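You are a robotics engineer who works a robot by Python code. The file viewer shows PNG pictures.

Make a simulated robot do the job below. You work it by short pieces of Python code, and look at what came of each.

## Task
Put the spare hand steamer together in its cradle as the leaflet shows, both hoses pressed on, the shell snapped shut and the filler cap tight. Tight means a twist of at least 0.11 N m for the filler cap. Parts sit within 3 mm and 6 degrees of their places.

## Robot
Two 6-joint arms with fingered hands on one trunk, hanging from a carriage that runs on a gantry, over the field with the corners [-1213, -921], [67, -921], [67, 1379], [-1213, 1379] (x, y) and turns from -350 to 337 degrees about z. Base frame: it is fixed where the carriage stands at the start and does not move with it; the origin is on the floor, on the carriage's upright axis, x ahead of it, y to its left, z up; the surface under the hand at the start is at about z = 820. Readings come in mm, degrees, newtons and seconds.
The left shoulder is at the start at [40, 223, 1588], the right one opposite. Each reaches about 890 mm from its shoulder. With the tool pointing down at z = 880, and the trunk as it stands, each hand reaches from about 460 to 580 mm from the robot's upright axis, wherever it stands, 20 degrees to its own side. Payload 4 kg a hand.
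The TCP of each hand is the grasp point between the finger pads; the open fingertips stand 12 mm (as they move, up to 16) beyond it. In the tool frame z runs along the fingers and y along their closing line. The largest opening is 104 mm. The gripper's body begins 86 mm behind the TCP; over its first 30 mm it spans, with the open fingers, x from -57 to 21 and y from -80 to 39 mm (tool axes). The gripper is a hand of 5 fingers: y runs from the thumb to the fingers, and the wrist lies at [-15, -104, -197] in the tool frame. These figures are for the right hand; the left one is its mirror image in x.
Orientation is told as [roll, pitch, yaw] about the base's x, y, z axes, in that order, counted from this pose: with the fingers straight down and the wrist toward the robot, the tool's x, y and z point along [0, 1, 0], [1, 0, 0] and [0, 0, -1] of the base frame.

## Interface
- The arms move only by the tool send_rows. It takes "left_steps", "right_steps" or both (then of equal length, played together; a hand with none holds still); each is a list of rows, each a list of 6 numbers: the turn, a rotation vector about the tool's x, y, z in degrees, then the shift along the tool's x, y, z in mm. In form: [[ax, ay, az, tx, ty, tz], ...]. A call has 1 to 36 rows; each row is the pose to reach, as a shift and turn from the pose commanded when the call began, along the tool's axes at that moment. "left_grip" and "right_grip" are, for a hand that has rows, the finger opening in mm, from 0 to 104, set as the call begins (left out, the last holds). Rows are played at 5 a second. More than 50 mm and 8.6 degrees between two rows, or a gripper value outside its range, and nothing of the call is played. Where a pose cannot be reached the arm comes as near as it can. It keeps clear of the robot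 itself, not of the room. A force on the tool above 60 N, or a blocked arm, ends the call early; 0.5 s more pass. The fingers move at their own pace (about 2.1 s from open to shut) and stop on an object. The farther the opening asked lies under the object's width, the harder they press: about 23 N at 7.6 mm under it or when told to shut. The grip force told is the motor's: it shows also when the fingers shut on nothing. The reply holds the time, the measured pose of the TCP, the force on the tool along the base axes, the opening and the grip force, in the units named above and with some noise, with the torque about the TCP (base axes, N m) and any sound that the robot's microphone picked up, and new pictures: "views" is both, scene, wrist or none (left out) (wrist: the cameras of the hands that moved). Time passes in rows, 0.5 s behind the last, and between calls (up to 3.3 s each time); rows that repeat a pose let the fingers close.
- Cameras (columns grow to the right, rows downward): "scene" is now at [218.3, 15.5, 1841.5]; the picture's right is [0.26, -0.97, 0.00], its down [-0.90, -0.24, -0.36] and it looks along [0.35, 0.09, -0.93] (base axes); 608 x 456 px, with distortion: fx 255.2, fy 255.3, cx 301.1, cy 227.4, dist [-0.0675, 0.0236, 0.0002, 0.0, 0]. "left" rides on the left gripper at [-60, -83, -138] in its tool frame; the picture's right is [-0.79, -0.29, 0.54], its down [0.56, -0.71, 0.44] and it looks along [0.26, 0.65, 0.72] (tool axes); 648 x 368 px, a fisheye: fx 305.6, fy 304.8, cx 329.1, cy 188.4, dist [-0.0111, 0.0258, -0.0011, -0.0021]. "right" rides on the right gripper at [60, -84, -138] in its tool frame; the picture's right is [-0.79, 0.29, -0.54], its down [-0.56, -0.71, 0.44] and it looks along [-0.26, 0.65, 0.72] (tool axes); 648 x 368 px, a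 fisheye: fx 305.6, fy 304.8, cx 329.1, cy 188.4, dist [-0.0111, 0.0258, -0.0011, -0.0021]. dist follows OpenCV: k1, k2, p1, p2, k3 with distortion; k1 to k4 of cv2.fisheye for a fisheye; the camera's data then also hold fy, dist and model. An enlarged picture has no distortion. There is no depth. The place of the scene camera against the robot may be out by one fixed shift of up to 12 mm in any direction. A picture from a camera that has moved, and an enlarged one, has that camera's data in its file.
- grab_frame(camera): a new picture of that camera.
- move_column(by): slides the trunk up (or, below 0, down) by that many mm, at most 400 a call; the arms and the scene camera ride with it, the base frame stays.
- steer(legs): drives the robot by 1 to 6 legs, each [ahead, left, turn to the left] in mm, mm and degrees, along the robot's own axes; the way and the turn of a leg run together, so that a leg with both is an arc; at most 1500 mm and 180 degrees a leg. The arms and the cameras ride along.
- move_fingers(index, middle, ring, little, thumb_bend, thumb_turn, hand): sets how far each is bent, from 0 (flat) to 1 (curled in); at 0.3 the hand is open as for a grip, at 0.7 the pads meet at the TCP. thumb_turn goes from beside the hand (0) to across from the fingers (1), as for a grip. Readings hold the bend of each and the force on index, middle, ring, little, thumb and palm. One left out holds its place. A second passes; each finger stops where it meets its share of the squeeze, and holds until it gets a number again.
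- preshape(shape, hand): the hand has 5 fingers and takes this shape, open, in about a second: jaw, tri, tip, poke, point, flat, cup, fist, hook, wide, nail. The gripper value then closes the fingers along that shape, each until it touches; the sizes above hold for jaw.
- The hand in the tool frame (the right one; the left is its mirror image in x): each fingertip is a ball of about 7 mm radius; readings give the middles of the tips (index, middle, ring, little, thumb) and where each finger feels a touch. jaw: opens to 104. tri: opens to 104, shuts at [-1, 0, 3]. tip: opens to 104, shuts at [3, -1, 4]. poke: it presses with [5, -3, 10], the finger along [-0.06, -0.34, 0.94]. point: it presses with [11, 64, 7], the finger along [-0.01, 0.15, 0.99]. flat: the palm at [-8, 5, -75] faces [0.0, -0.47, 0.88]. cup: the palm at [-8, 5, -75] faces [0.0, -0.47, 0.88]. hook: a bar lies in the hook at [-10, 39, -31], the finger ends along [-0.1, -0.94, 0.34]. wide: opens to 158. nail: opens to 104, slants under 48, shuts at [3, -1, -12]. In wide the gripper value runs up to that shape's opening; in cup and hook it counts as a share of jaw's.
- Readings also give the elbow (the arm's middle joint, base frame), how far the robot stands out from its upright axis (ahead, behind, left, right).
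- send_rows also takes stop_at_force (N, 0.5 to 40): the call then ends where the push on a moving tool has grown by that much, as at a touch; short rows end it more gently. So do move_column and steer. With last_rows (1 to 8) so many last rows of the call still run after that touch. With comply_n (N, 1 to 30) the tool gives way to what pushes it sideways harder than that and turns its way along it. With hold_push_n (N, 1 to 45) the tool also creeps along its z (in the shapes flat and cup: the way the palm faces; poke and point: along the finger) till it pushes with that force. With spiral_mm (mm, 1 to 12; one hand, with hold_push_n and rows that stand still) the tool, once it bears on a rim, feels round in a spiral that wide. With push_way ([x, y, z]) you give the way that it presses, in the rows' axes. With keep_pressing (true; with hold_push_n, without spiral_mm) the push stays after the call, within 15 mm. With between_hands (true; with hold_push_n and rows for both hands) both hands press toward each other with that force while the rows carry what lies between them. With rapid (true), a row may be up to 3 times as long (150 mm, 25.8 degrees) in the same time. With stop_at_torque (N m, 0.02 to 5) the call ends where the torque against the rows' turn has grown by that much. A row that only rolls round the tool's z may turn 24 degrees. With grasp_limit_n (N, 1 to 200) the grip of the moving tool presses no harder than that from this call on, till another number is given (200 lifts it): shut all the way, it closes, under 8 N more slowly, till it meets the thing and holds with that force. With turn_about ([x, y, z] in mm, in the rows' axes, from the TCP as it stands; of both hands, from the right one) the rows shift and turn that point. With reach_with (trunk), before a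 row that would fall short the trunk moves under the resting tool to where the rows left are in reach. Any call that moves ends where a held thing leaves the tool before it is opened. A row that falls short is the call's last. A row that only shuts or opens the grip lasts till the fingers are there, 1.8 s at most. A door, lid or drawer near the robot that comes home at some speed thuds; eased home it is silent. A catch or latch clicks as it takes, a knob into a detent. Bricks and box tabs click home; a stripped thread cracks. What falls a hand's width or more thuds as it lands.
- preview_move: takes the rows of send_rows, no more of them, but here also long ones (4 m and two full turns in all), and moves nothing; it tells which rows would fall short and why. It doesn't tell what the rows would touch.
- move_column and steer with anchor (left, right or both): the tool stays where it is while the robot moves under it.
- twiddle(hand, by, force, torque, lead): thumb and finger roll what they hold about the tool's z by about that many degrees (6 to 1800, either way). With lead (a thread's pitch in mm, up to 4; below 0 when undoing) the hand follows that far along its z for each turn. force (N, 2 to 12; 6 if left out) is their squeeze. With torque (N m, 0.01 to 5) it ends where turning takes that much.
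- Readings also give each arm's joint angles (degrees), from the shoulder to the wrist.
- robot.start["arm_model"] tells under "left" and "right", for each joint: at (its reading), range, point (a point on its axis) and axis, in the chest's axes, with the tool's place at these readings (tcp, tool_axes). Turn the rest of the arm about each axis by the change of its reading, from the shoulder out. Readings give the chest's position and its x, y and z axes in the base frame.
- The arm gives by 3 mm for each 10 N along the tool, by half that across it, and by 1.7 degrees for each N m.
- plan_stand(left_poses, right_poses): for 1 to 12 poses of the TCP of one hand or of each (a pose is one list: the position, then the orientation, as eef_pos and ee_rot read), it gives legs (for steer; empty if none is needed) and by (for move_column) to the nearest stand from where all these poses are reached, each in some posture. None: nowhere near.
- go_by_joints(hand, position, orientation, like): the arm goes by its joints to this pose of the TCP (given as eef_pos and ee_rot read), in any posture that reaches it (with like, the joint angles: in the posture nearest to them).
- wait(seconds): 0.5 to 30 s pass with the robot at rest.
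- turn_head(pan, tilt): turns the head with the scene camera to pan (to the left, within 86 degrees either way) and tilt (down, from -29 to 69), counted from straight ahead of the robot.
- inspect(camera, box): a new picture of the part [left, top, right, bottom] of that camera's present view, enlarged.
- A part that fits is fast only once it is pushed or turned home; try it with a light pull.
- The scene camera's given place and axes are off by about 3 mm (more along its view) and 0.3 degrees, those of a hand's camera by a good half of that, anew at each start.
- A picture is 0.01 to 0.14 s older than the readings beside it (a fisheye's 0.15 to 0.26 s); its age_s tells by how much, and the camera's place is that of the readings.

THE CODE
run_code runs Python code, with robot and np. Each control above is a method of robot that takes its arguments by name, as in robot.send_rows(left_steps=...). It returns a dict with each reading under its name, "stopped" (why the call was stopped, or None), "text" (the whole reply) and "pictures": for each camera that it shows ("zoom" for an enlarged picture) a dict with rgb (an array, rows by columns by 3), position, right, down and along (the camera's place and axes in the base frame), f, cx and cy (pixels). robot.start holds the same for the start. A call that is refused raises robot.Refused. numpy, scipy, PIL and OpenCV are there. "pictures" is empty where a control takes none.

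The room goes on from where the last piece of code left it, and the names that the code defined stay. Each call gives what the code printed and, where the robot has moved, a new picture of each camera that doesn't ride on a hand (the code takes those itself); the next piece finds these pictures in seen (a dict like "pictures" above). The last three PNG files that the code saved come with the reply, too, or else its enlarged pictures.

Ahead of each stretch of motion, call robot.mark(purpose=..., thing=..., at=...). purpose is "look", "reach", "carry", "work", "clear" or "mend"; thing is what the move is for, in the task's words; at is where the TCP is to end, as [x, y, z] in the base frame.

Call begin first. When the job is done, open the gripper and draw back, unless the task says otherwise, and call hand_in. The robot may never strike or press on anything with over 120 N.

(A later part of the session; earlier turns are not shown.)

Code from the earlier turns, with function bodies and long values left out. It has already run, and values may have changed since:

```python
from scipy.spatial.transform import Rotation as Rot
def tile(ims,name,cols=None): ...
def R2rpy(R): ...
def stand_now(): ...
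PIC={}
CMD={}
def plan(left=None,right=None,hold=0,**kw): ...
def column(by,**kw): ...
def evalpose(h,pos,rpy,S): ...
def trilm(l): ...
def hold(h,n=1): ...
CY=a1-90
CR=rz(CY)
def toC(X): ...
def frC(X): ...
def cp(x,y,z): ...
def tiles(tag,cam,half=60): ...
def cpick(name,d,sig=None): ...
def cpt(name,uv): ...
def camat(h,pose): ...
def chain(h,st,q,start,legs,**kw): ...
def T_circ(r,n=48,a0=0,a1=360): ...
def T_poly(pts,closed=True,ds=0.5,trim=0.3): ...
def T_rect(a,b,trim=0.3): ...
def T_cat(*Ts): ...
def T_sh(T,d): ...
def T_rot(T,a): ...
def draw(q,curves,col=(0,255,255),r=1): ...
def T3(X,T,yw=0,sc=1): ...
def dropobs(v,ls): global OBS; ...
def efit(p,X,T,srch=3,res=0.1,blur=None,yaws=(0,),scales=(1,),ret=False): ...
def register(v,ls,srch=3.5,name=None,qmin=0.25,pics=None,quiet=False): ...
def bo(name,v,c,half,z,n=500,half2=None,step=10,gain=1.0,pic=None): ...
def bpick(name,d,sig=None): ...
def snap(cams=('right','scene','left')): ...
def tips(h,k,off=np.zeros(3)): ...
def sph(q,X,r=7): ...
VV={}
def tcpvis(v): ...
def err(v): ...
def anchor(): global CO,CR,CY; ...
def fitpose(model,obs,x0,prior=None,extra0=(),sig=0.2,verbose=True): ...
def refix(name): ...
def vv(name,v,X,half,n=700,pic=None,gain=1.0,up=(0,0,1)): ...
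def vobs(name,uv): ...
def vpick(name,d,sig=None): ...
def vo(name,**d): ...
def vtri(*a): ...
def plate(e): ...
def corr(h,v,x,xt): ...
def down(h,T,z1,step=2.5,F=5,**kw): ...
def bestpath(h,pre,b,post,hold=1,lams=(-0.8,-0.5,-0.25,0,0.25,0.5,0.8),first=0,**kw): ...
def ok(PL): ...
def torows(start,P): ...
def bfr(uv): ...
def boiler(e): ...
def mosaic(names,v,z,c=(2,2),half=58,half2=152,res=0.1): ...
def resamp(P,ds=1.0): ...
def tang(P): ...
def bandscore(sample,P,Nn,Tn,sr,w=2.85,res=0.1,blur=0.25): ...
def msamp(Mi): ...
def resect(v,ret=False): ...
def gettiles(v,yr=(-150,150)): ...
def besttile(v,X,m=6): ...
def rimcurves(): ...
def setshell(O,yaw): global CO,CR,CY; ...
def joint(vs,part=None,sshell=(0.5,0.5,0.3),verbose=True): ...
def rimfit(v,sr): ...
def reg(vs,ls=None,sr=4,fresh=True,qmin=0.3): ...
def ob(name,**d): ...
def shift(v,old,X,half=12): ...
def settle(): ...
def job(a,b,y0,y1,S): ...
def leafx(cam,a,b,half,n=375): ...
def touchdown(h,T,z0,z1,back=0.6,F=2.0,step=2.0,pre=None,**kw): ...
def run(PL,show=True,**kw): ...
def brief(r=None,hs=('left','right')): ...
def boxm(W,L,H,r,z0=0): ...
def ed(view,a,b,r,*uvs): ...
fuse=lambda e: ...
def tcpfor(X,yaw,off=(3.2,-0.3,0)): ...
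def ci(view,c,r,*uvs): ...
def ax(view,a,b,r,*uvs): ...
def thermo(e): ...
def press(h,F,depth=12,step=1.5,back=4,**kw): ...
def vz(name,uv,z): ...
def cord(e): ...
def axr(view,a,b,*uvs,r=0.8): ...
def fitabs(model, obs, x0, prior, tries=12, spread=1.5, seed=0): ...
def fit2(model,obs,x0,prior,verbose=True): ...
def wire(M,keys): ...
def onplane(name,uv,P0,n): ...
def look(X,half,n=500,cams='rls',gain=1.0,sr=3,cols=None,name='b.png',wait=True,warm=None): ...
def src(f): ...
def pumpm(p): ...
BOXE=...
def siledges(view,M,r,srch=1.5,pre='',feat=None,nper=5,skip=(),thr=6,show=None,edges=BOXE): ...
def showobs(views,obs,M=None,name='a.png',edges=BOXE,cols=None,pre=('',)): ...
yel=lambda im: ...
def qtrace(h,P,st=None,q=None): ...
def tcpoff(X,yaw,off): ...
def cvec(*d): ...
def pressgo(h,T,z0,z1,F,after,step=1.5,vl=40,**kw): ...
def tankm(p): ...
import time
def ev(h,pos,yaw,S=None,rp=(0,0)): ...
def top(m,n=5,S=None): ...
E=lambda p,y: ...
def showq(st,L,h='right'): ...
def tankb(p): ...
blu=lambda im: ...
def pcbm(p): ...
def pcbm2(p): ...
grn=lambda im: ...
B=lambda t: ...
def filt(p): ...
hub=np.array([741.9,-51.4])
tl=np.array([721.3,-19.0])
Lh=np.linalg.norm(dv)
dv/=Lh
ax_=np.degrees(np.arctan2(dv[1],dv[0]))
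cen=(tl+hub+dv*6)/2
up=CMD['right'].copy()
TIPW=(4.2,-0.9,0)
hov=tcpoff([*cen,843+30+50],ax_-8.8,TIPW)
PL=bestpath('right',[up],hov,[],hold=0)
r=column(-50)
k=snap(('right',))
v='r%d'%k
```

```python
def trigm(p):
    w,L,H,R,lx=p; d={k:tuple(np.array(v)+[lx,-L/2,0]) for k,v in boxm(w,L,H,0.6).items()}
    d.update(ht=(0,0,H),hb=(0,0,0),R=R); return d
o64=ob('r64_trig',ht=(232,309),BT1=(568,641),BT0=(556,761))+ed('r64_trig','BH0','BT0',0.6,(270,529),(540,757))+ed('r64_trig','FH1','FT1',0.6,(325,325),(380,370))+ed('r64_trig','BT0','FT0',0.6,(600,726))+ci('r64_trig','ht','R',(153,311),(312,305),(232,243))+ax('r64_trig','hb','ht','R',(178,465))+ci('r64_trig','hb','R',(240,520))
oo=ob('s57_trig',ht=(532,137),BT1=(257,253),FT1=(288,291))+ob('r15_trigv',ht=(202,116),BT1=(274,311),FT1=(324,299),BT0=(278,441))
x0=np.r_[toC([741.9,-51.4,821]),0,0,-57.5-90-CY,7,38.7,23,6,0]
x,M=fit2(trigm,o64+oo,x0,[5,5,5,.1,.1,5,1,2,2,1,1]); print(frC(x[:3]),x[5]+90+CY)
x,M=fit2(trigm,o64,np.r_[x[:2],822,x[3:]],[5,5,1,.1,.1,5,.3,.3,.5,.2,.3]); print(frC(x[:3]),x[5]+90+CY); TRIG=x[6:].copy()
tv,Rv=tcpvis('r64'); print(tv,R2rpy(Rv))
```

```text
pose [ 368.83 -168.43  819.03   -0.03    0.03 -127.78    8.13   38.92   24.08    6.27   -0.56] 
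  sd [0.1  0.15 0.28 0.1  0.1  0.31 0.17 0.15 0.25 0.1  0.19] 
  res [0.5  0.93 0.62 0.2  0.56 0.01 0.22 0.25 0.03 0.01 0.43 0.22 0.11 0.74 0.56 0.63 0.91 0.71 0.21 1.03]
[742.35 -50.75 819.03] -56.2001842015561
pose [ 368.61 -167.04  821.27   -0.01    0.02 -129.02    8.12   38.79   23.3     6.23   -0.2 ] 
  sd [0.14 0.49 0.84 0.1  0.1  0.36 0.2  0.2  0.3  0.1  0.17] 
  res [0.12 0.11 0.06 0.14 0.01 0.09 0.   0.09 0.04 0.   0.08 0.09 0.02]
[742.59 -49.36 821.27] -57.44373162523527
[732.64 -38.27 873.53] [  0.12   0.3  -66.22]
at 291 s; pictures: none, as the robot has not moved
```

```python
axs=x[5]+90+CY; dv=np.array([np.cos(np.radians(axs)),np.sin(np.radians(axs)),0]); c=frC(x[:3])-16.3*dv+[0,0,23.3-5.5+3.5]
tg=tcpoff(c,axs-9.5,(3.8,-0.9,0)); G=CMD['right'].copy(); G[:3]+=tg[:3]-tv; G[3:]+=tg[3:]-R2rpy(Rv); print(G)
m1=G.copy(); m1[2]+=16
r=run(plan(right=[m1,G],vl=9),stop_at_force=3)
r=run(hold('right',1),right_grip=0,grasp_limit_n=16); print(r['right_fingertips'],r['right_finger forces'])
Y=CY+90
H=tcpoff(frC([9.7,50.2-16.3,902+21.3]),Y-9.5,(3.8,-0.9,0)); H2=H.copy(); H2[2]+=14
up=CMD['right'].copy(); up[2]+=50
PL=bestpath('right',[up],H2,[H],hold=0); ok(PL); print(np.c_[qtrace('right',PL['right']).round(0),np.array([toC(w[:3]) for w in PL['right']]).round(0),PL['right'][:,5].round(0)])
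```

```text
[730.23 -39.17 843.14  -0.12   0.1  -66.92]
t 293.2 stopped:  | base [54.2, -250.4, 80.5] z 1446.9
  right [729.7, -39.2, 842.4] [-0.3, -0.1, -67.1] F [-0.8, -0.4, 0.4] open 56.6 grip 0.0 m-c [-0.5 -0.  -0.7]
t 294.7 stopped:  | base [54.2, -250.3, 80.5] z 1446.9
  right [729.6, -38.9, 842.4] [-0.3, -0.1, -67.1] F [0.4, 0.0, -0.4] open 37.6 grip 15.6 m-c [-0.6  0.3 -0.7]
  + right_mean force [0.12, 0.12, 0.32]
  + right_touch [[8.8, 21.6, 3.6], None, None, None, [-1.1, -21.7, 3.1]]
[[8.8, 24.5, 4.2], [-10.1, -4.7, -52.3], [-25.7, -6.7, -60.3], [-41.3, -10.0, -65.8], [-2.7, -27.0, 3.2]] [14.8, 0.0, 0.0, 0.0, 15.4, 0.1]
lam 0 right rows 21 margins [ 73.  20.  22. 140.  16.  41.] err 0.0 maxdq 10 qend [ 15.   3.  78. -10. -58.  21.] elbow [ 318. -139. 1122.] wrist [ 434.  154. 1121.]
[[  19.   29.   42.    0.  -90.  131.    0.  354. -161.  856.  -67.]
 [  15.   31.   52.    3.  -97.  131.    0.  353. -161.  883.  -67.]
 [  12.   30.   60.    1.  -99.  127.    0.  335. -151.  896.  -60.]
 [  11.   28.   64.   -3.  -98.  122.    0.  316. -140.  898.  -53.]
 [  10.   26.   68.   -7.  -97.  117.    0.  297. -129.  900.  -46.]
 [   9.   24.   71.  -11.  -95.  112.    0.  278. -118.  903.  -38.]
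 [   8.   22.   73.  -14.  -93.  107.    0.  259. -107.  905.  -31.]
 [   8.   20.   75.  -17.  -91.  101.    0.  240.  -96.  908.  -24.]
 [   7.   18.   77.  -19.  -88.   96.    0.  221.  -85.  910.  -17.]
 [   7.   16.   79.  -21.  -85.   90.    0.  202.  -74.  913.   -9.]
 [   7.   14.   80.  -23.  -82.   84.    0.  183.  -63.  915.   -2.]
 [   7.   12.   81.  -24.  -79.   78.    0.  164.  -52.  918.    5.]
 [   7.   11.   82.  -24.  -76.   71.    0.  145.  -41.  920.   12.]
 [   8.    9.   82.  -24.  -73.   65.    0.  126.  -30.  923.   19.]
 [   8.    8.   83.  -23.  -70.   58.    0.  107.  -20.  925.   27.]
 [   9.    7.   83.  -21.  -67.   51.    0.   88.   -9.  928.   34.]
 [  10.    6.   83.  -19.  -65.   44.    0.   69.    2.  930.   41.]
 [  11.    5.   83.  -16.  -63.   36.    0.   50.   13.  933.   48.]
 [  13.    4.   82.  -13.  -61.   28.    0.   31.   24.  935.   55.]
 [  14.    3.   81.  -10.  -60.   23.    0.   18.   32.  934.   61.]
 [  15.    3.   78.  -10.  -58.   21.    0.   14.   34.  923.   62.]]
at 295 s; pictures: scene
```

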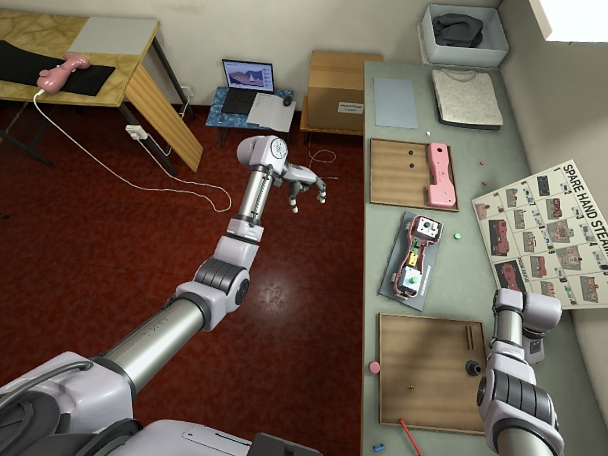

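```python
k=snap(('right',)); tile([vv('r%d_trig'%k,'r%d'%k,(730,-38,835),36,n=600)],'a.png')
robot.mark(purpose='carry',thing='trigger',at=[float(H[0]),float(H[1]),879.5])
r=run(PL)
V=look([12,36,905],42,n=660,gain=1.1); print(err(V[0]))
```

```text
snap 65
t 299.4 stopped:  | base [54.2, -250.4, 80.5] z 1446.9
  right [468.3, 255.7, 918.1] [-0.5, 0.2, 61.7] F [0.3, -0.8, -0.4] open 37.0 grip 16.0 m-c [-1.1  2.  -5.2]
  + right_touch [[8.4, 20.9, 4.0], None, None, None, [2.3, -22.9, 2.9]]
snap 66
r66 [ 0.69  0.41 -1.72  0.04  0.09  0.19] rim 137/142 0.07 marks [0.12]
l66 [-0.35  2.12 -2.29  0.03 -0.04  0.  ] rim 226/228 0.07 marks [0.2  0.38 0.27]
s66 [-0.07 -1.06  0.34 -0.04 -0.   -0.05] rim 161/164 0.09 marks [0.25]
shell [445.6  225.67   0.  ] -18.5
[-0.07  3.7  -4.2 ]
at 300 s; pictures: scene, a.png, b.png
```

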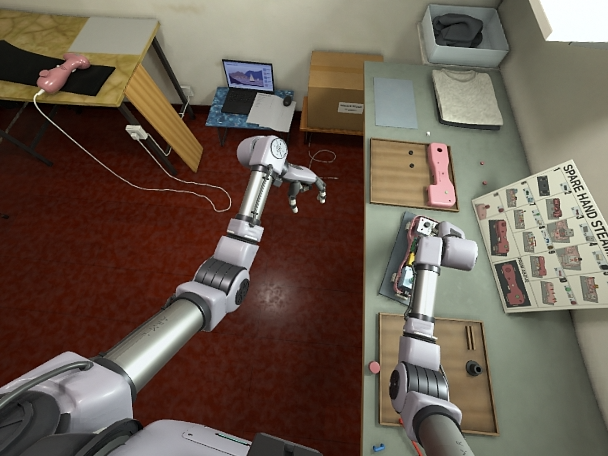

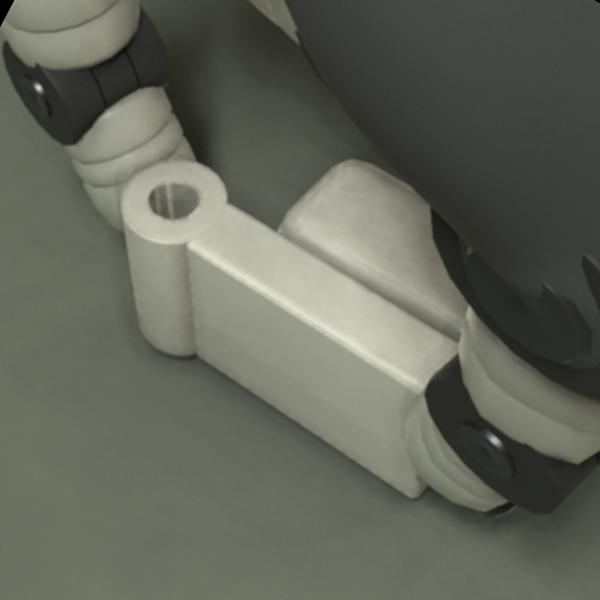

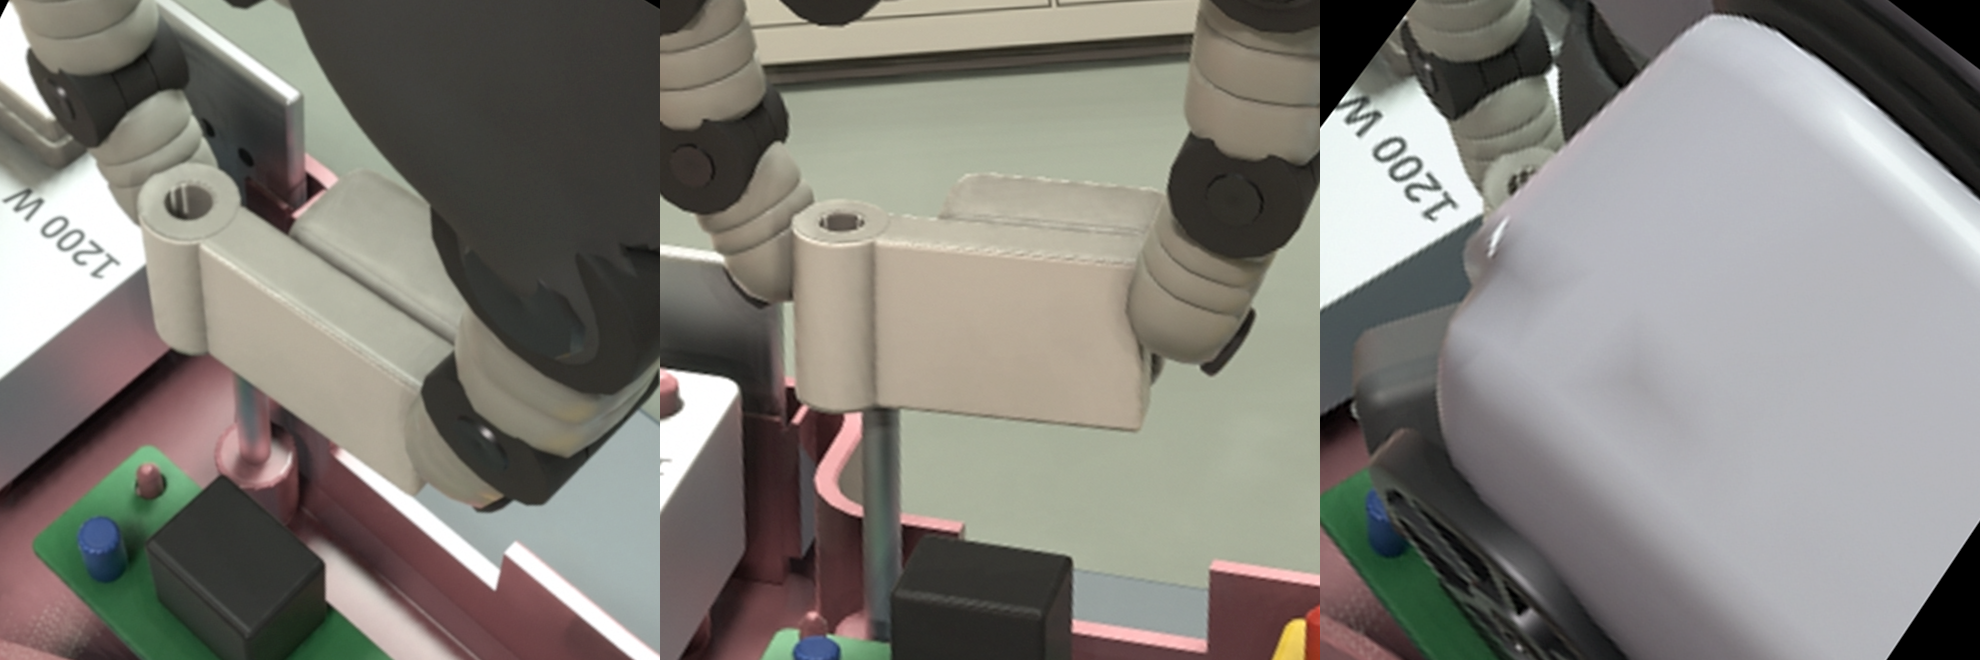

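```python
tile([vv('r66w','r66',frC([12,40,905]),30,n=950,pic=PIC['r66v']),vv('l66w','l66',frC([12,38,905]),32,n=950,pic=PIC['l66v'])],'a.png')
o=ob('r66v',ht=(189,201))+ci('r66v','ht','R',(139,203),(240,198),(189,165))+ax('r66v','hb','ht','R',(152,300))+ci('r66v','hb','R',(185,353))+ed('r66v','BH0','BT0',0.6,(215,358),(400,485))+ed('r66v','FH1','FT1',0.6,(245,207),(290,237))
o+=ob('l66v',ht=(181,220),BT0=(478,424))+ax('l66v','hb','ht','R',(134,250),(137,380))+ci('l66v','hb','R',(175,411))+ed('l66v','BH0','BT0',0.6,(225,409),(470,429))+ed('l66v','FH1','FT1',0.6,(240,215))
x,M=fit2(trigm,o,np.r_[9.7,53,898,0,0,0,TRIG],[5,5,5,9,9,9,.2,.2,.3,.1,.15])
def circ3(C,R_,r,n=60): t=np.linspace(0,2*np.pi,n); return frC_many(C+r*(np.cos(t)[:,None]*R_[:,0]+np.sin(t)[:,None]*R_[:,1]))
def frC_many(X): return np.array([frC(w) for w in X])
ims=[]
for vw in('r66w','l66w'):
    q=VV[vw][1]; cs=[circ3(M['ht'],M['_R'],M['R']),circ3(M['hb'],M['_R'],M['R'])]+[frC_many(np.linspace(M[a],M[b],40)) for a,b in BOXE]
    cs+=[frC_many(np.linspace([9.7,50.2,858],[9.7,50.2,894.2],40))]
    ims.append(draw(q,cs,r=2))
tile(ims,'a.png')
```

```text
pose [  5.42  53.39 897.28  -0.29   1.34   5.24   8.1   38.91  23.77   6.16  -0.23] 
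  sd [0.21 0.14 0.18 0.41 0.65 0.54 0.17 0.15 0.17 0.07 0.12] 
  res [0.25 0.   0.08 0.05 0.1  0.01 0.11 0.06 0.09 0.08 0.21 0.13 0.13 0.11 0.06 0.27 0.11 0.1 ]
at 300 s; pictures: a.png
```

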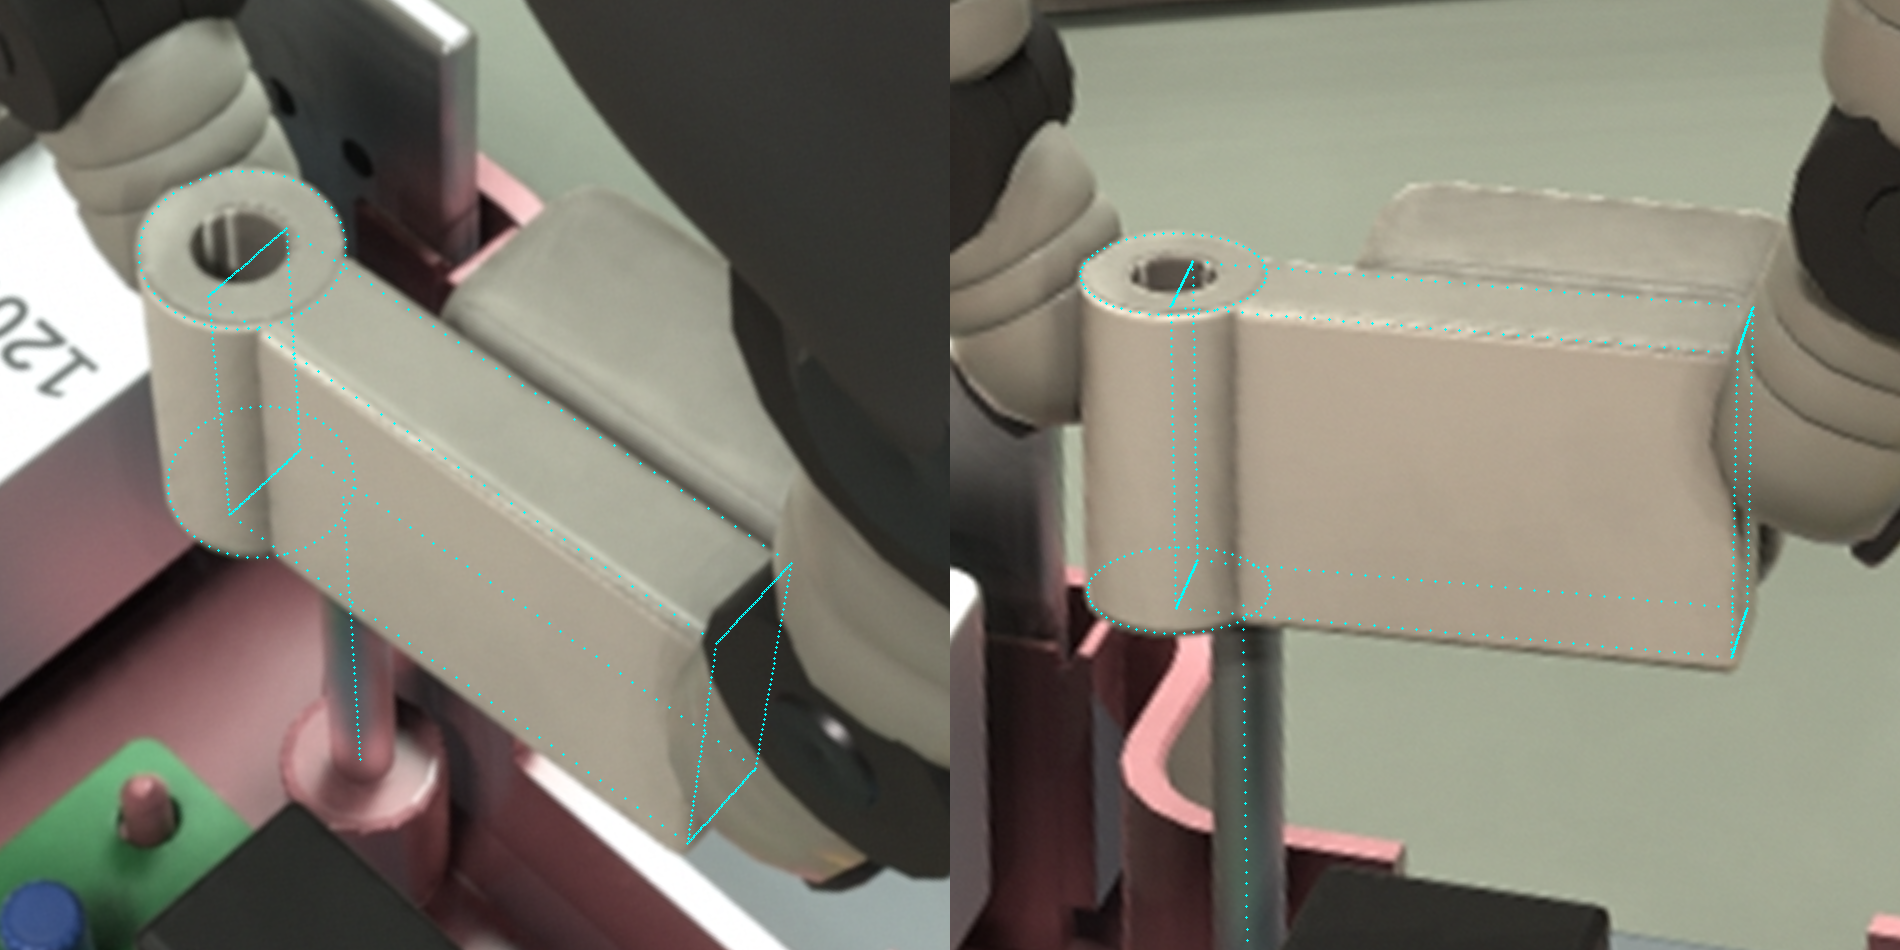

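```python
PIN=np.array([9.7,50.0]); TRIG=x[6:].copy()
T=corr('right',V[0],x,[*PIN,896.5,0,0,0]); print(T)
xprev=x.copy(); Vp=V; Mp=M
r=run(plan(right=[T],vl=4,va=3,ease=False))
V=look([12,36,905],42,n=660,gain=1.1); print(err(V[0]))
def heldpose(x,v0,v1):
    p0,R0=tcpvis(v0); p1,R1=tcpvis(v1); dR=R1@R0.T
    P=toC(p1+dR@(frC(x[:3])-p0)); R=CR.T@dR@CR@Rot.from_euler('xyz',x[3:6],degrees=True).as_matrix()
    return np.r_[P,Rot.from_matrix(R).as_euler('xyz',degrees=True),x[6:]]
def posed(model,x):
    R=Rot.from_euler('xyz',x[3:6],degrees=True).as_matrix(); M={k:(x[:3]+R@np.array(w,float) if np.ndim(w) else w) for k,w in model(x[6:]).items()}; M['_R']=R; return M
x=heldpose(xprev,Vp[0],V[0]); print(x[:6].round(2)); M=posed(trigm,x)
def showtrig(V,M):
    ims=[]
    for v in V[:2]:
        q=vv(v+'w',v,frC([11,42,900]),28,n=950,pic=PIC[v+'v']); cs=[circ3(M['ht'],M['_R'],M['R']),circ3(M['hb'],M['_R'],M['R'])]+[frC_many(np.linspace(M[a],M[b],40)) for a,b in BOXE]
        cs+=[frC_many(np.linspace([*PIN,858],[*PIN,894.2],40))]
        ims.append(draw(q,cs,r=2))
    tile(ims,'b.png')
showtrig(V,M)
```

```text
[470.24 249.13 922.56  -1.22  -0.62  56.84]
t 300.8 stopped:  | base [54.2, -250.3, 80.5] z 1446.9
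  right [470.2, 250.0, 920.4] [-1.4, -0.7, 56.7] F [0.0, -1.0, 0.2] open 37.1 grip 15.7 m-c [-0.   0.9 -2.2]
  + right_touch [[8.2, 20.6, 3.8], None, None, None, [1.2, -22.1, 2.2]]
snap 67
r67 [ 1.41  0.55 -1.63  0.    0.09  0.22] rim 148/154 0.05 marks [0.1]
l67 [-0.5   2.24 -2.55  0.04 -0.05 -0.  ] rim 230/233 0.08 marks [0.2  0.37 0.28]
s67 [-0.08 -0.94  0.17 -0.03  0.   -0.04] rim 145/153 0.07 marks [0.25]
shell [445.41 225.76   0.  ] -18.51
[ 0.09  4.06 -3.21]
[  9.57  50.46 897.56   0.19   0.22   0.33]
at 301 s; pictures: scene, b.png
```

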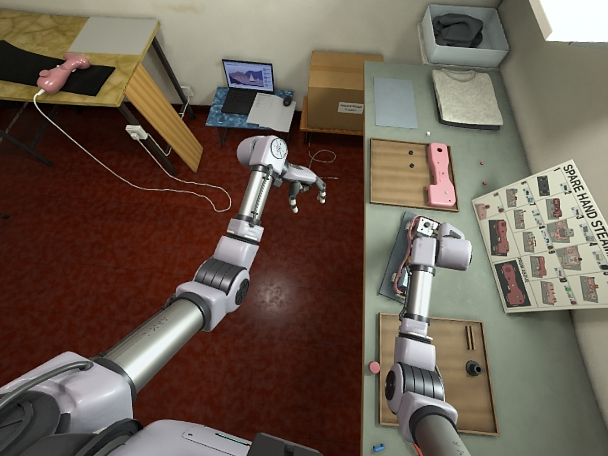

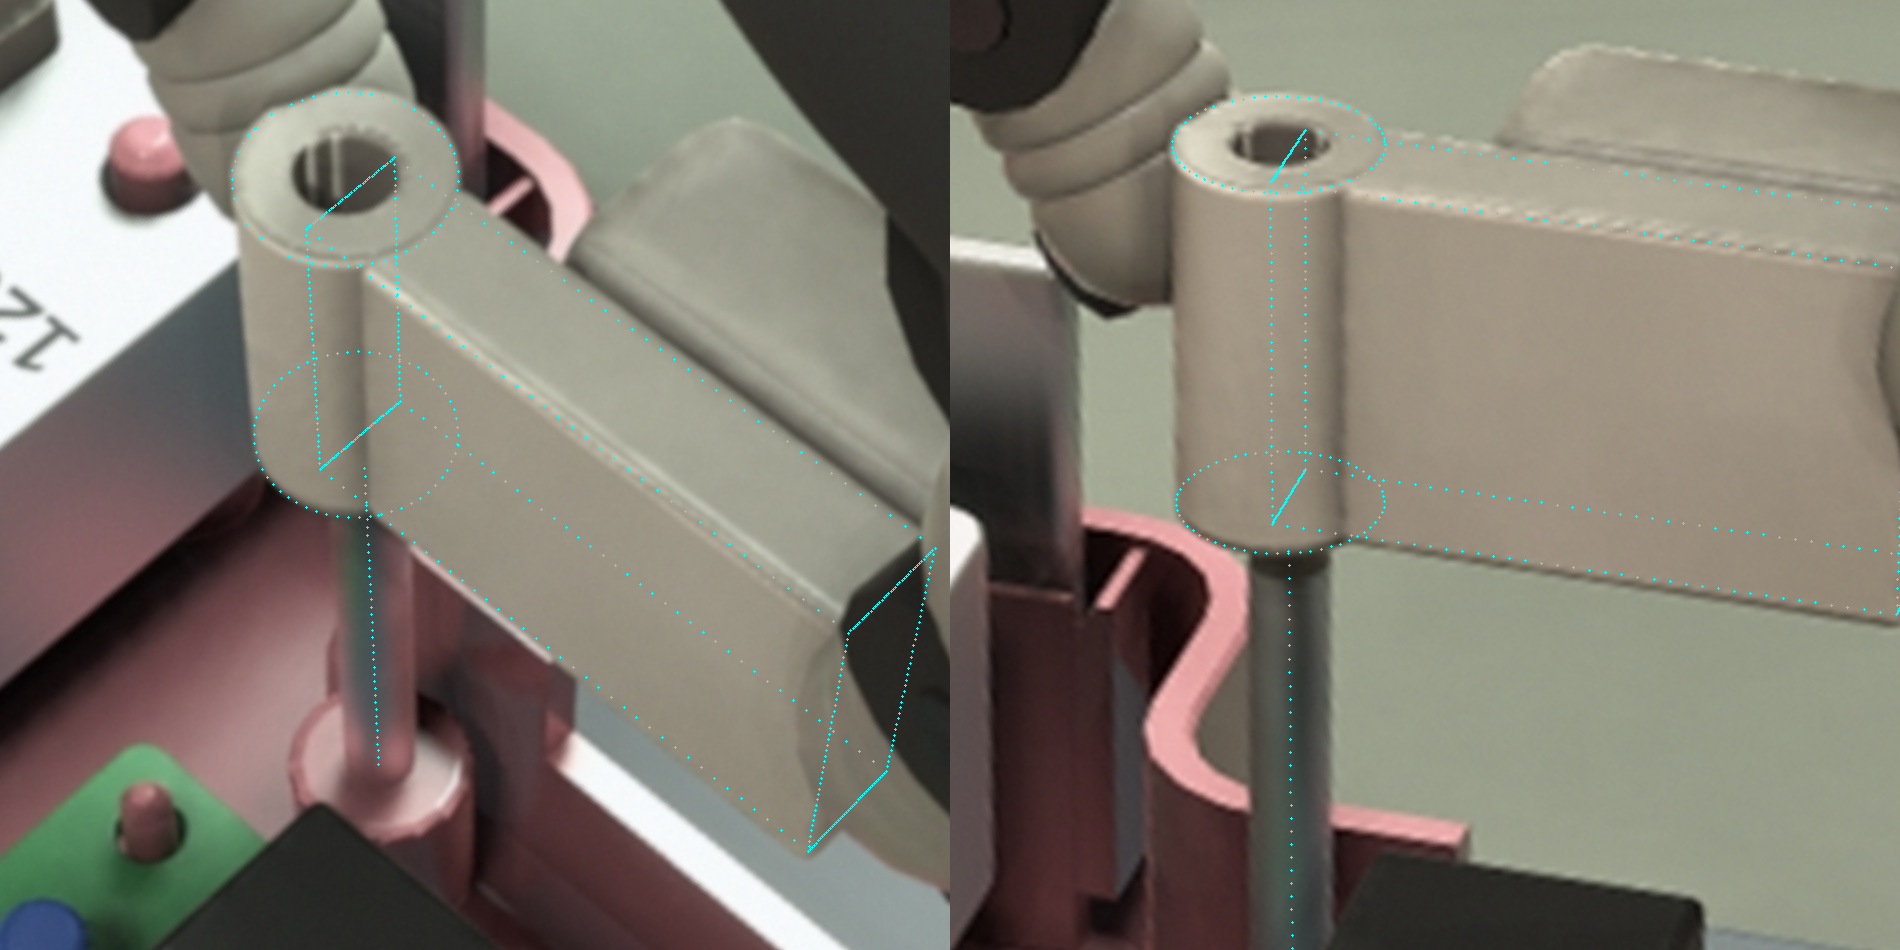

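```python
T=corr('right',V[0],x,[*PIN,858,0,0,0]); print(T)
xprev=x.copy(); Vp=V
r=touchdown('right',T,T[2]+38,T[2]-5,back=0.3,F=4,step=2.5)
print(r['stopped'],r['right_touch'],CMD['right'][2]-T[2],[l for l in r['text'].split('\n') if 'heard' in l])
V=look([12,34,875],42,n=660,gain=1.1); print(err(V[0])); print(heldpose(xprev,Vp[0],V[0])[:6].round(2))
```

```text
[470.06 248.75 883.07  -1.48  -0.49  56.51]
t 305.5 stopped: stopped in row 19 (right hand): the force on the tool changed by as much as was asked; the commanded pose now  | base [54.2, -250.3, 80.5] z 1446.9
  right [471.1, 250.2, 880.6] [-1.7, -0.3, 56.3] F [0.4, -0.4, 1.4] open 37.3 grip 16.1 m-c [0. 0. 0.]
  + right_touch [[7.7, 20.3, 4.2], None, None, None, [1.0, -23.0, 2.9]]
stopped in row 19 (right hand): the force on the tool changed by as much as was asked; the commanded pose now lies on the row's line, as far along as the tool got [[7.7, 20.3, 4.2], None, None, None, [1.0, -23.0, 2.9]] -2.471802015724734 []
snap 68
r68 [ 0.27  0.09 -0.79 -0.02  0.09  0.17] rim 141/141 0.08 marks [1.25 0.08]
l68 [-0.11  2.04 -2.12  0.05 -0.    0.04] rim 202/206 0.07 marks [1.17 0.2 ]
s68 [ 0.06 -0.81  0.09 -0.03 -0.   -0.04] rim 106/112 0.08 marks [0.93]
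shell [445.58 225.95   0.  ] -18.5
[-0.59  2.09 -0.62]
[ 10.28  49.52 858.02  -0.28  -0.07  -0.17]
at 307 s; pictures: scene, b.png
```

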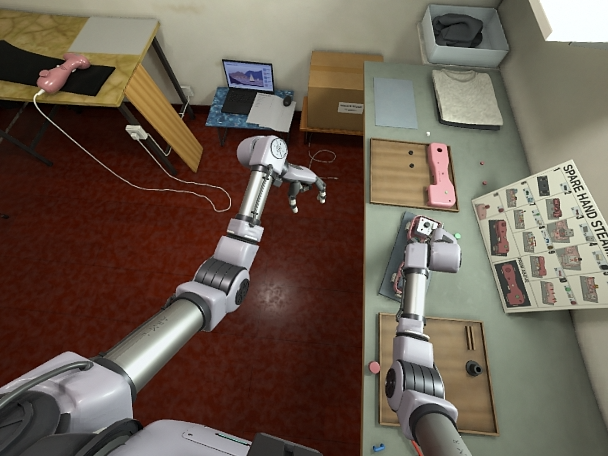

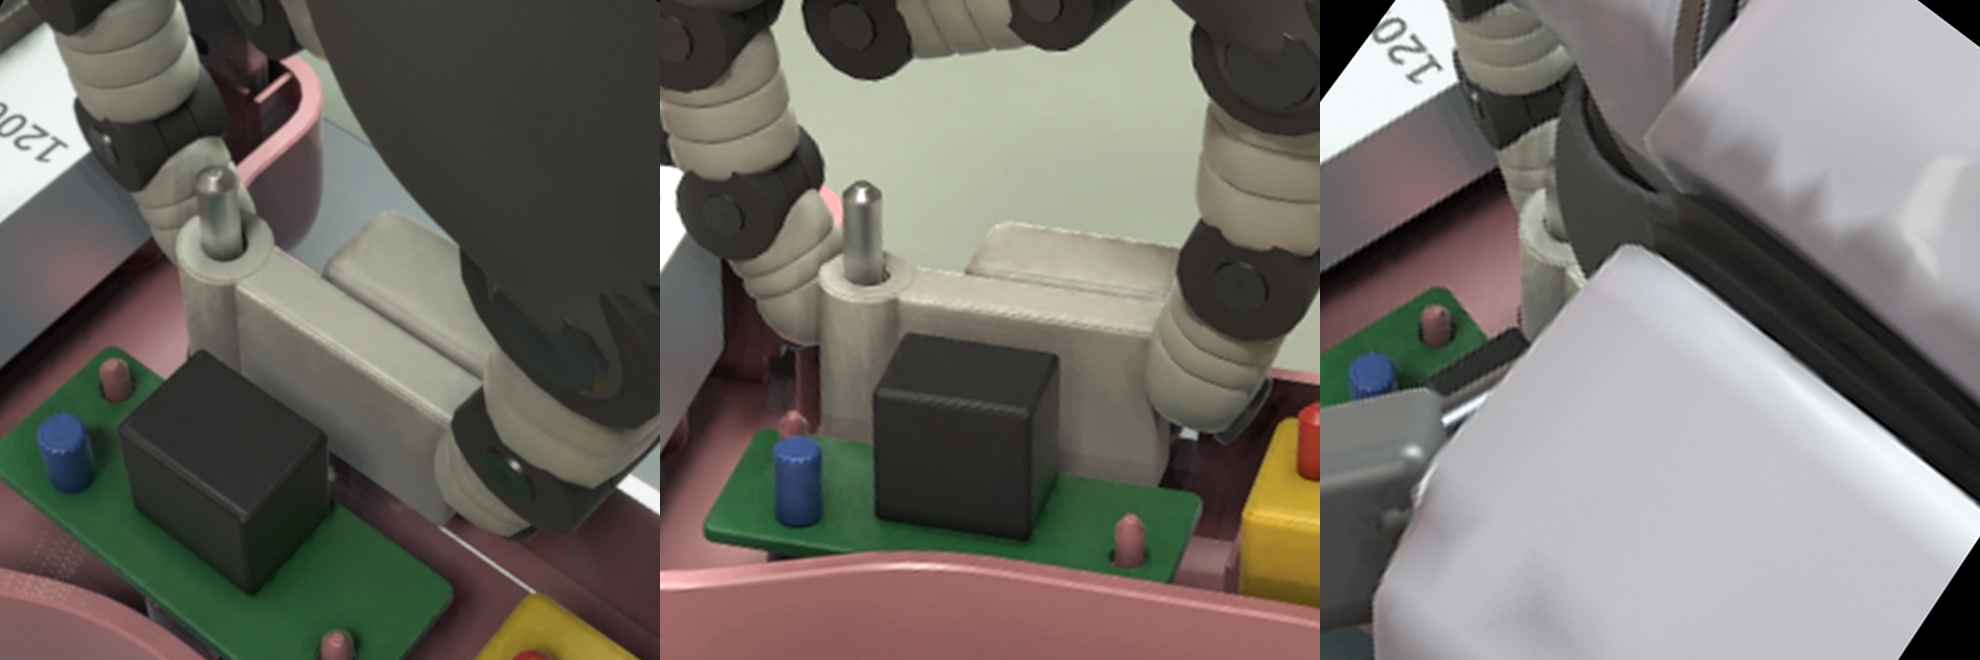

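```python
robot.mark(purpose='work',thing='trigger',at=[float(v) for v in CMD['right'][:3]])
r=press('right',16,depth=12,back=2,right_grip=0,grasp_limit_n=22)
print([l for l in r['text'].split('\n') if 'heard' in l or 'touch' in l], r['right_fingertips'])
V=look([12,34,875],42,n=660,gain=1.1); print(err(V[0])); print(heldpose(xprev,Vp[0],V[0])[:6].round(2))
s=V[2]; l=V[1]
tile([vv(s+'_red',s,(408,-308,835),65,n=660),vv(s+'_blue',s,(317,-338,828),30,n=660),vv(s+'_spring',s,(412,-185,830),20,n=660)],'a.png')
```

```text
t 309.5 stopped:  | base [54.2, -250.3, 80.5] z 1446.8
  right [471.5, 250.6, 878.7] [-2.1, -0.5, 56.4] F [1.6, 1.2, 1.3] open 35.7 grip 21.9 m-c [0. 0. 0.]
  + right_touch [[7.5, 20.4, 3.1], None, None, None, [1.3, -23.0, 2.4]]
  + a touch in row 8; it went on from row 9 
['right_touch: [[7.5, 20.4, 3.1], -, -, -, [1.3, -23.0, 2.4]]', 'a touch in row 8; it went on from row 9'] [[8.4, 23.5, 4.1], [-10.5, -2.0, -58.1], [-27.4, -4.2, -65.3], [-43.1, -7.2, -70.3], [-0.7, -27.7, 2.8]]
snap 69
r69 [-0.46 -0.96 -0.75 -0.06  0.01 -0.13] rim 64/86 0.17 marks []
l69 [-0.16  2.04 -2.06  0.    0.    0.12] rim 202/203 0.08 marks [0.64 0.26]
s69 [ 0.29 -0.63  0.11 -0.03 -0.01  0.01] rim 103/109 0.06 marks [1.01 0.95]
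shell [445.61 226.31   0.  ] -18.38
[-1.25  0.02  0.89]
[ 10.76  47.9  857.62  -0.22  -0.42  -0.4 ]
at 310 s; pictures: scene, b.png, a.png
```

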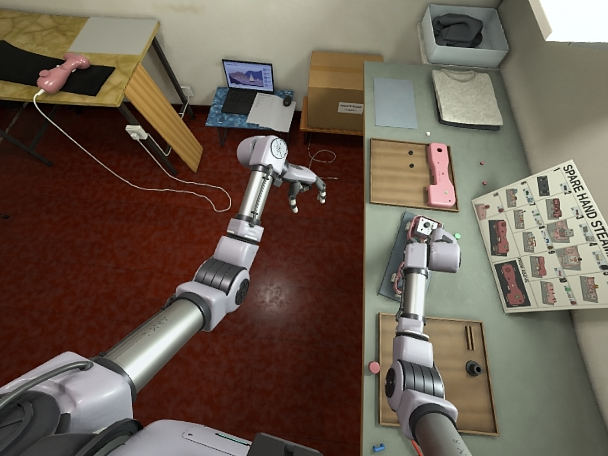

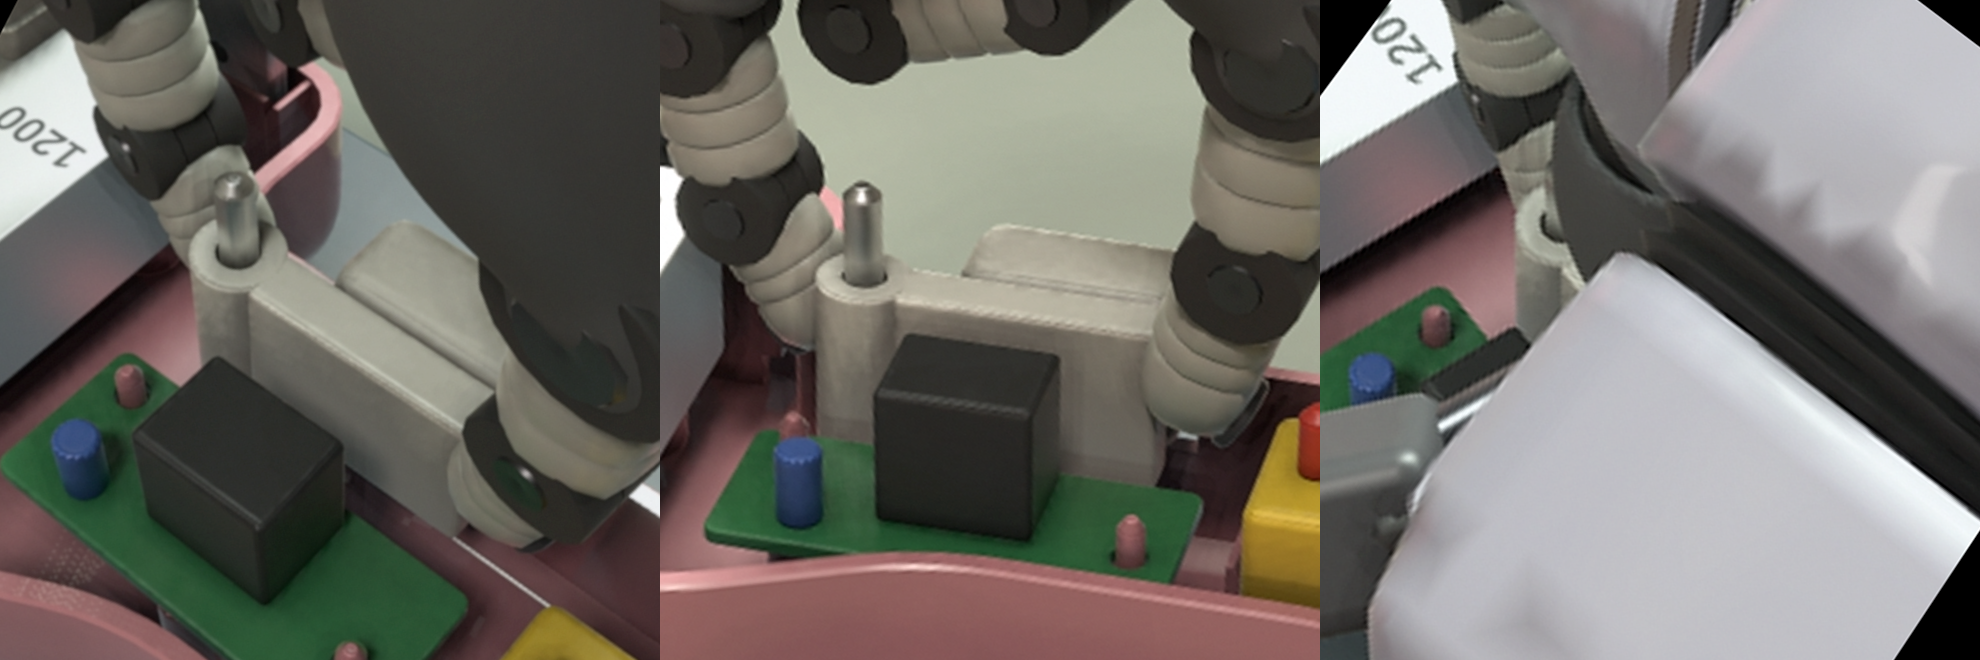

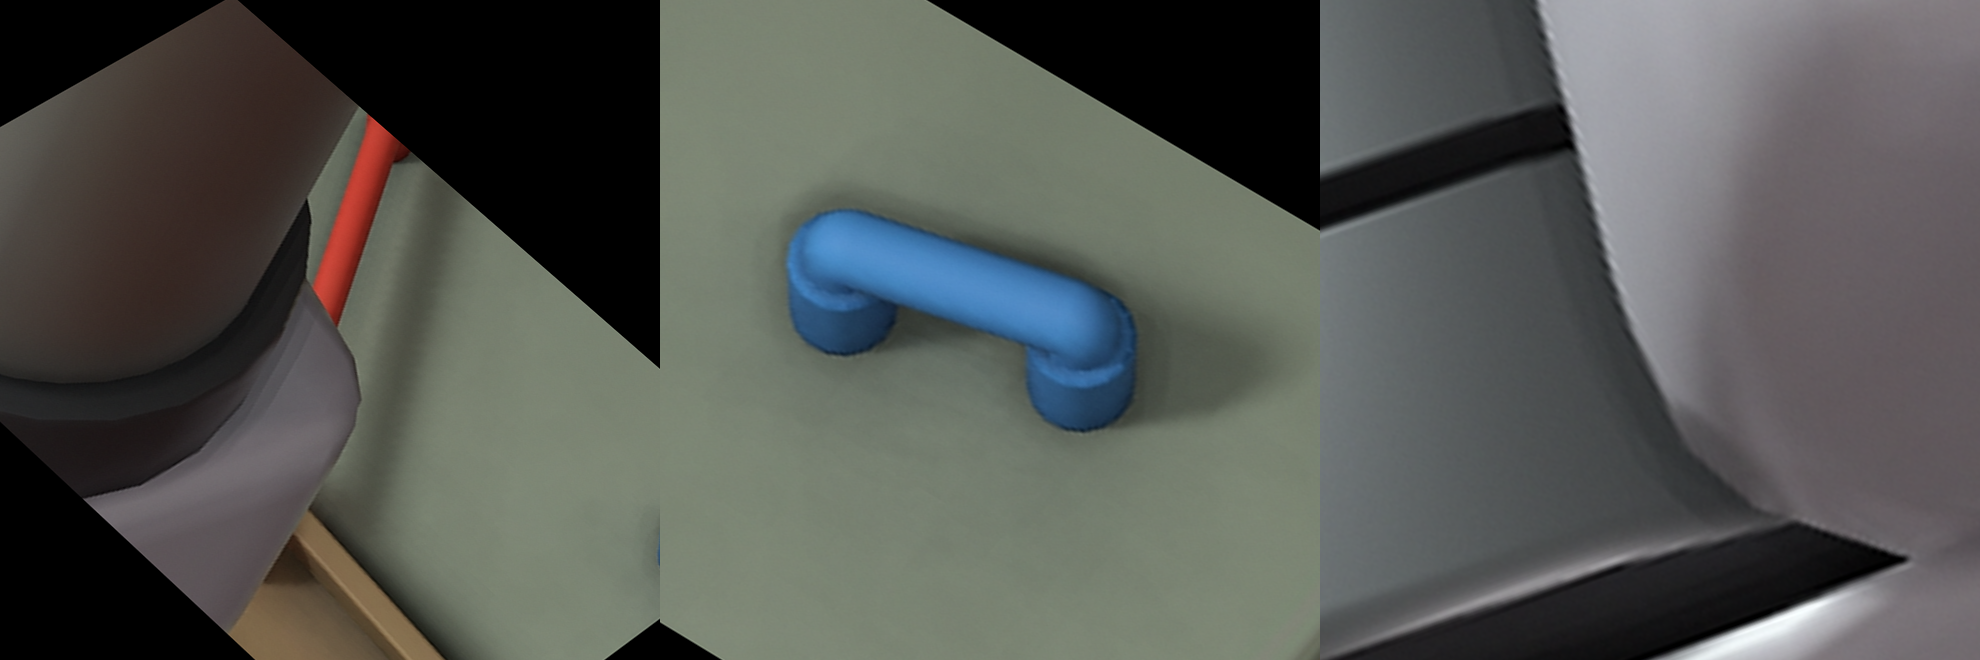

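```python
st=np.array([stand_now()])
for n,p in(('spring',(412,-185,836)),('red',(408,-308,843)),('blue',(317,-338,840)),('cap',(300,-135,840))):
    print(n,[(y,int(min(evalpose('right',np.array(p,float),(0,0,y),st)[0][0],evalpose('right',np.array(p,float)+[0,0,50],(0,0,y),st)[0][0]))) for y in range(-90,240,30)])
S9=np.array([(x_,y_,h_,z_) for x_ in(-290,-220,-150,-80,-10,55) for y_ in range(-250,451,35) for h_ in range(0,81,8) for z_ in(1390,1447,1497)],float); print(S9.shape)
E=lambda p,y: ev('right',p,y,S9)
t0=time.time()
RP=(408,-308,843); BP=(317,-338,840); RQ=cp(-15,36,897); BQ=cp(-15,-53,897)
mr={(a,b):np.minimum(E(RP,a),E(RQ,b)) for a in(33,-147,213) for b in(-19,161)}
mb={(a,b):np.minimum(E(BP,a),E(BQ,b)) for a in(-70,110) for b in(-19,161)}
for k_,m in mr.items(): print('red',k_,top(m,4,S9))
for k_,m in mb.items(): print('blue',k_,top(m,4,S9))
print('both',top(np.minimum(np.max(list(mr.values()),0),np.max(list(mb.values()),0)),6,S9)); print(time.time()-t0)
```

```text
spring [(-90, -99), (-60, 5), (-30, 1), (0, 3), (30, 10), (60, 4), (90, 1), (120, 2), (150, 8), (180, 19), (210, 19)]
red [(-90, -99), (-60, 13), (-30, 6), (0, -99), (30, -99), (60, -99), (90, -99), (120, -99), (150, -99), (180, -99), (210, 3)]
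blue [(-90, -4), (-60, -18), (-30, -99), (0, -99), (30, -99), (60, -99), (90, -99), (120, -99), (150, -99), (180, -99), (210, 3)]
cap [(-90, -99), (-60, -99), (-30, -99), (0, -99), (30, -99), (60, -20), (90, 0), (120, 14), (150, 15), (180, 18), (210, -99)]
(4158, 4)
red (33, -19) [((-220, 100, 40, 1447), 7), ((-220, 135, 32, 1447), 7), ((-220, 135, 32, 1390), 5), ((-220, 100, 32, 1390), 4)]
red (33, 161) [((-10, 170, 24, 1497), 2), ((-10, 205, 24, 1497), 1), ((-10, 240, 16, 1497), 0), ((-10, 205, 16, 1497), -2)]
red (-147, -19) [((-80, 240, 48, 1447), 12), ((-150, 205, 48, 1390), 10), ((-80, 275, 40, 1390), 10), ((-150, 205, 40, 1390), 9)]
red (-147, 161) [((-10, 240, 48, 1497), 8), ((55, 275, 48, 1497), 7), ((-80, 170, 56, 1497), 5), ((-80, 170, 40, 1497), 5)]
red (213, -19) [((-150, -110, 56, 1390), 12), ((-80, -110, 72, 1497), 10), ((-80, -145, 64, 1447), 10), ((-150, -75, 56, 1390), 9)]
red (213, 161) [((55, -75, 56, 1497), 13), ((55, -110, 56, 1447), 13), ((55, -110, 64, 1497), 12), ((55, -40, 56, 1497), 12)]
blue (-70, -19) [((-290, 170, 40, 1447), 30), ((-290, 240, 32, 1390), 29), ((-290, 135, 40, 1447), 27), ((-290, 100, 48, 1497), 27)]
blue (-70, 161) [((-10, -145, 56, 1497), 16), ((-80, -180, 64, 1447), 14), ((-80, -75, 56, 1497), 13), ((-10, -110, 56, 1497), 13)]
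blue (110, -19) [((-290, -40, 48, 1390), 23), ((-290, -5, 48, 1390), 18), ((-290, -5, 40, 1390), 18), ((-220, -5, 48, 1447), 14)]
blue (110, 161) [((-80, -40, 48, 1497), 8), ((-80, -5, 48, 1497), 7), ((-80, 30, 40, 1497), 7), ((-80, 65, 32, 1497), 7)]
both [((-80, -145, 64, 1447), 10), ((-220, 100, 40, 1447), 7), ((-10, -145, 72, 1497), 7), ((-80, -145, 72, 1497), 7), ((-80, -110, 64, 1497), 7), ((-80, -180, 80, 1497), 6)]
13.620033025741577
at 310 s; pictures: none, as the robot has not moved
```

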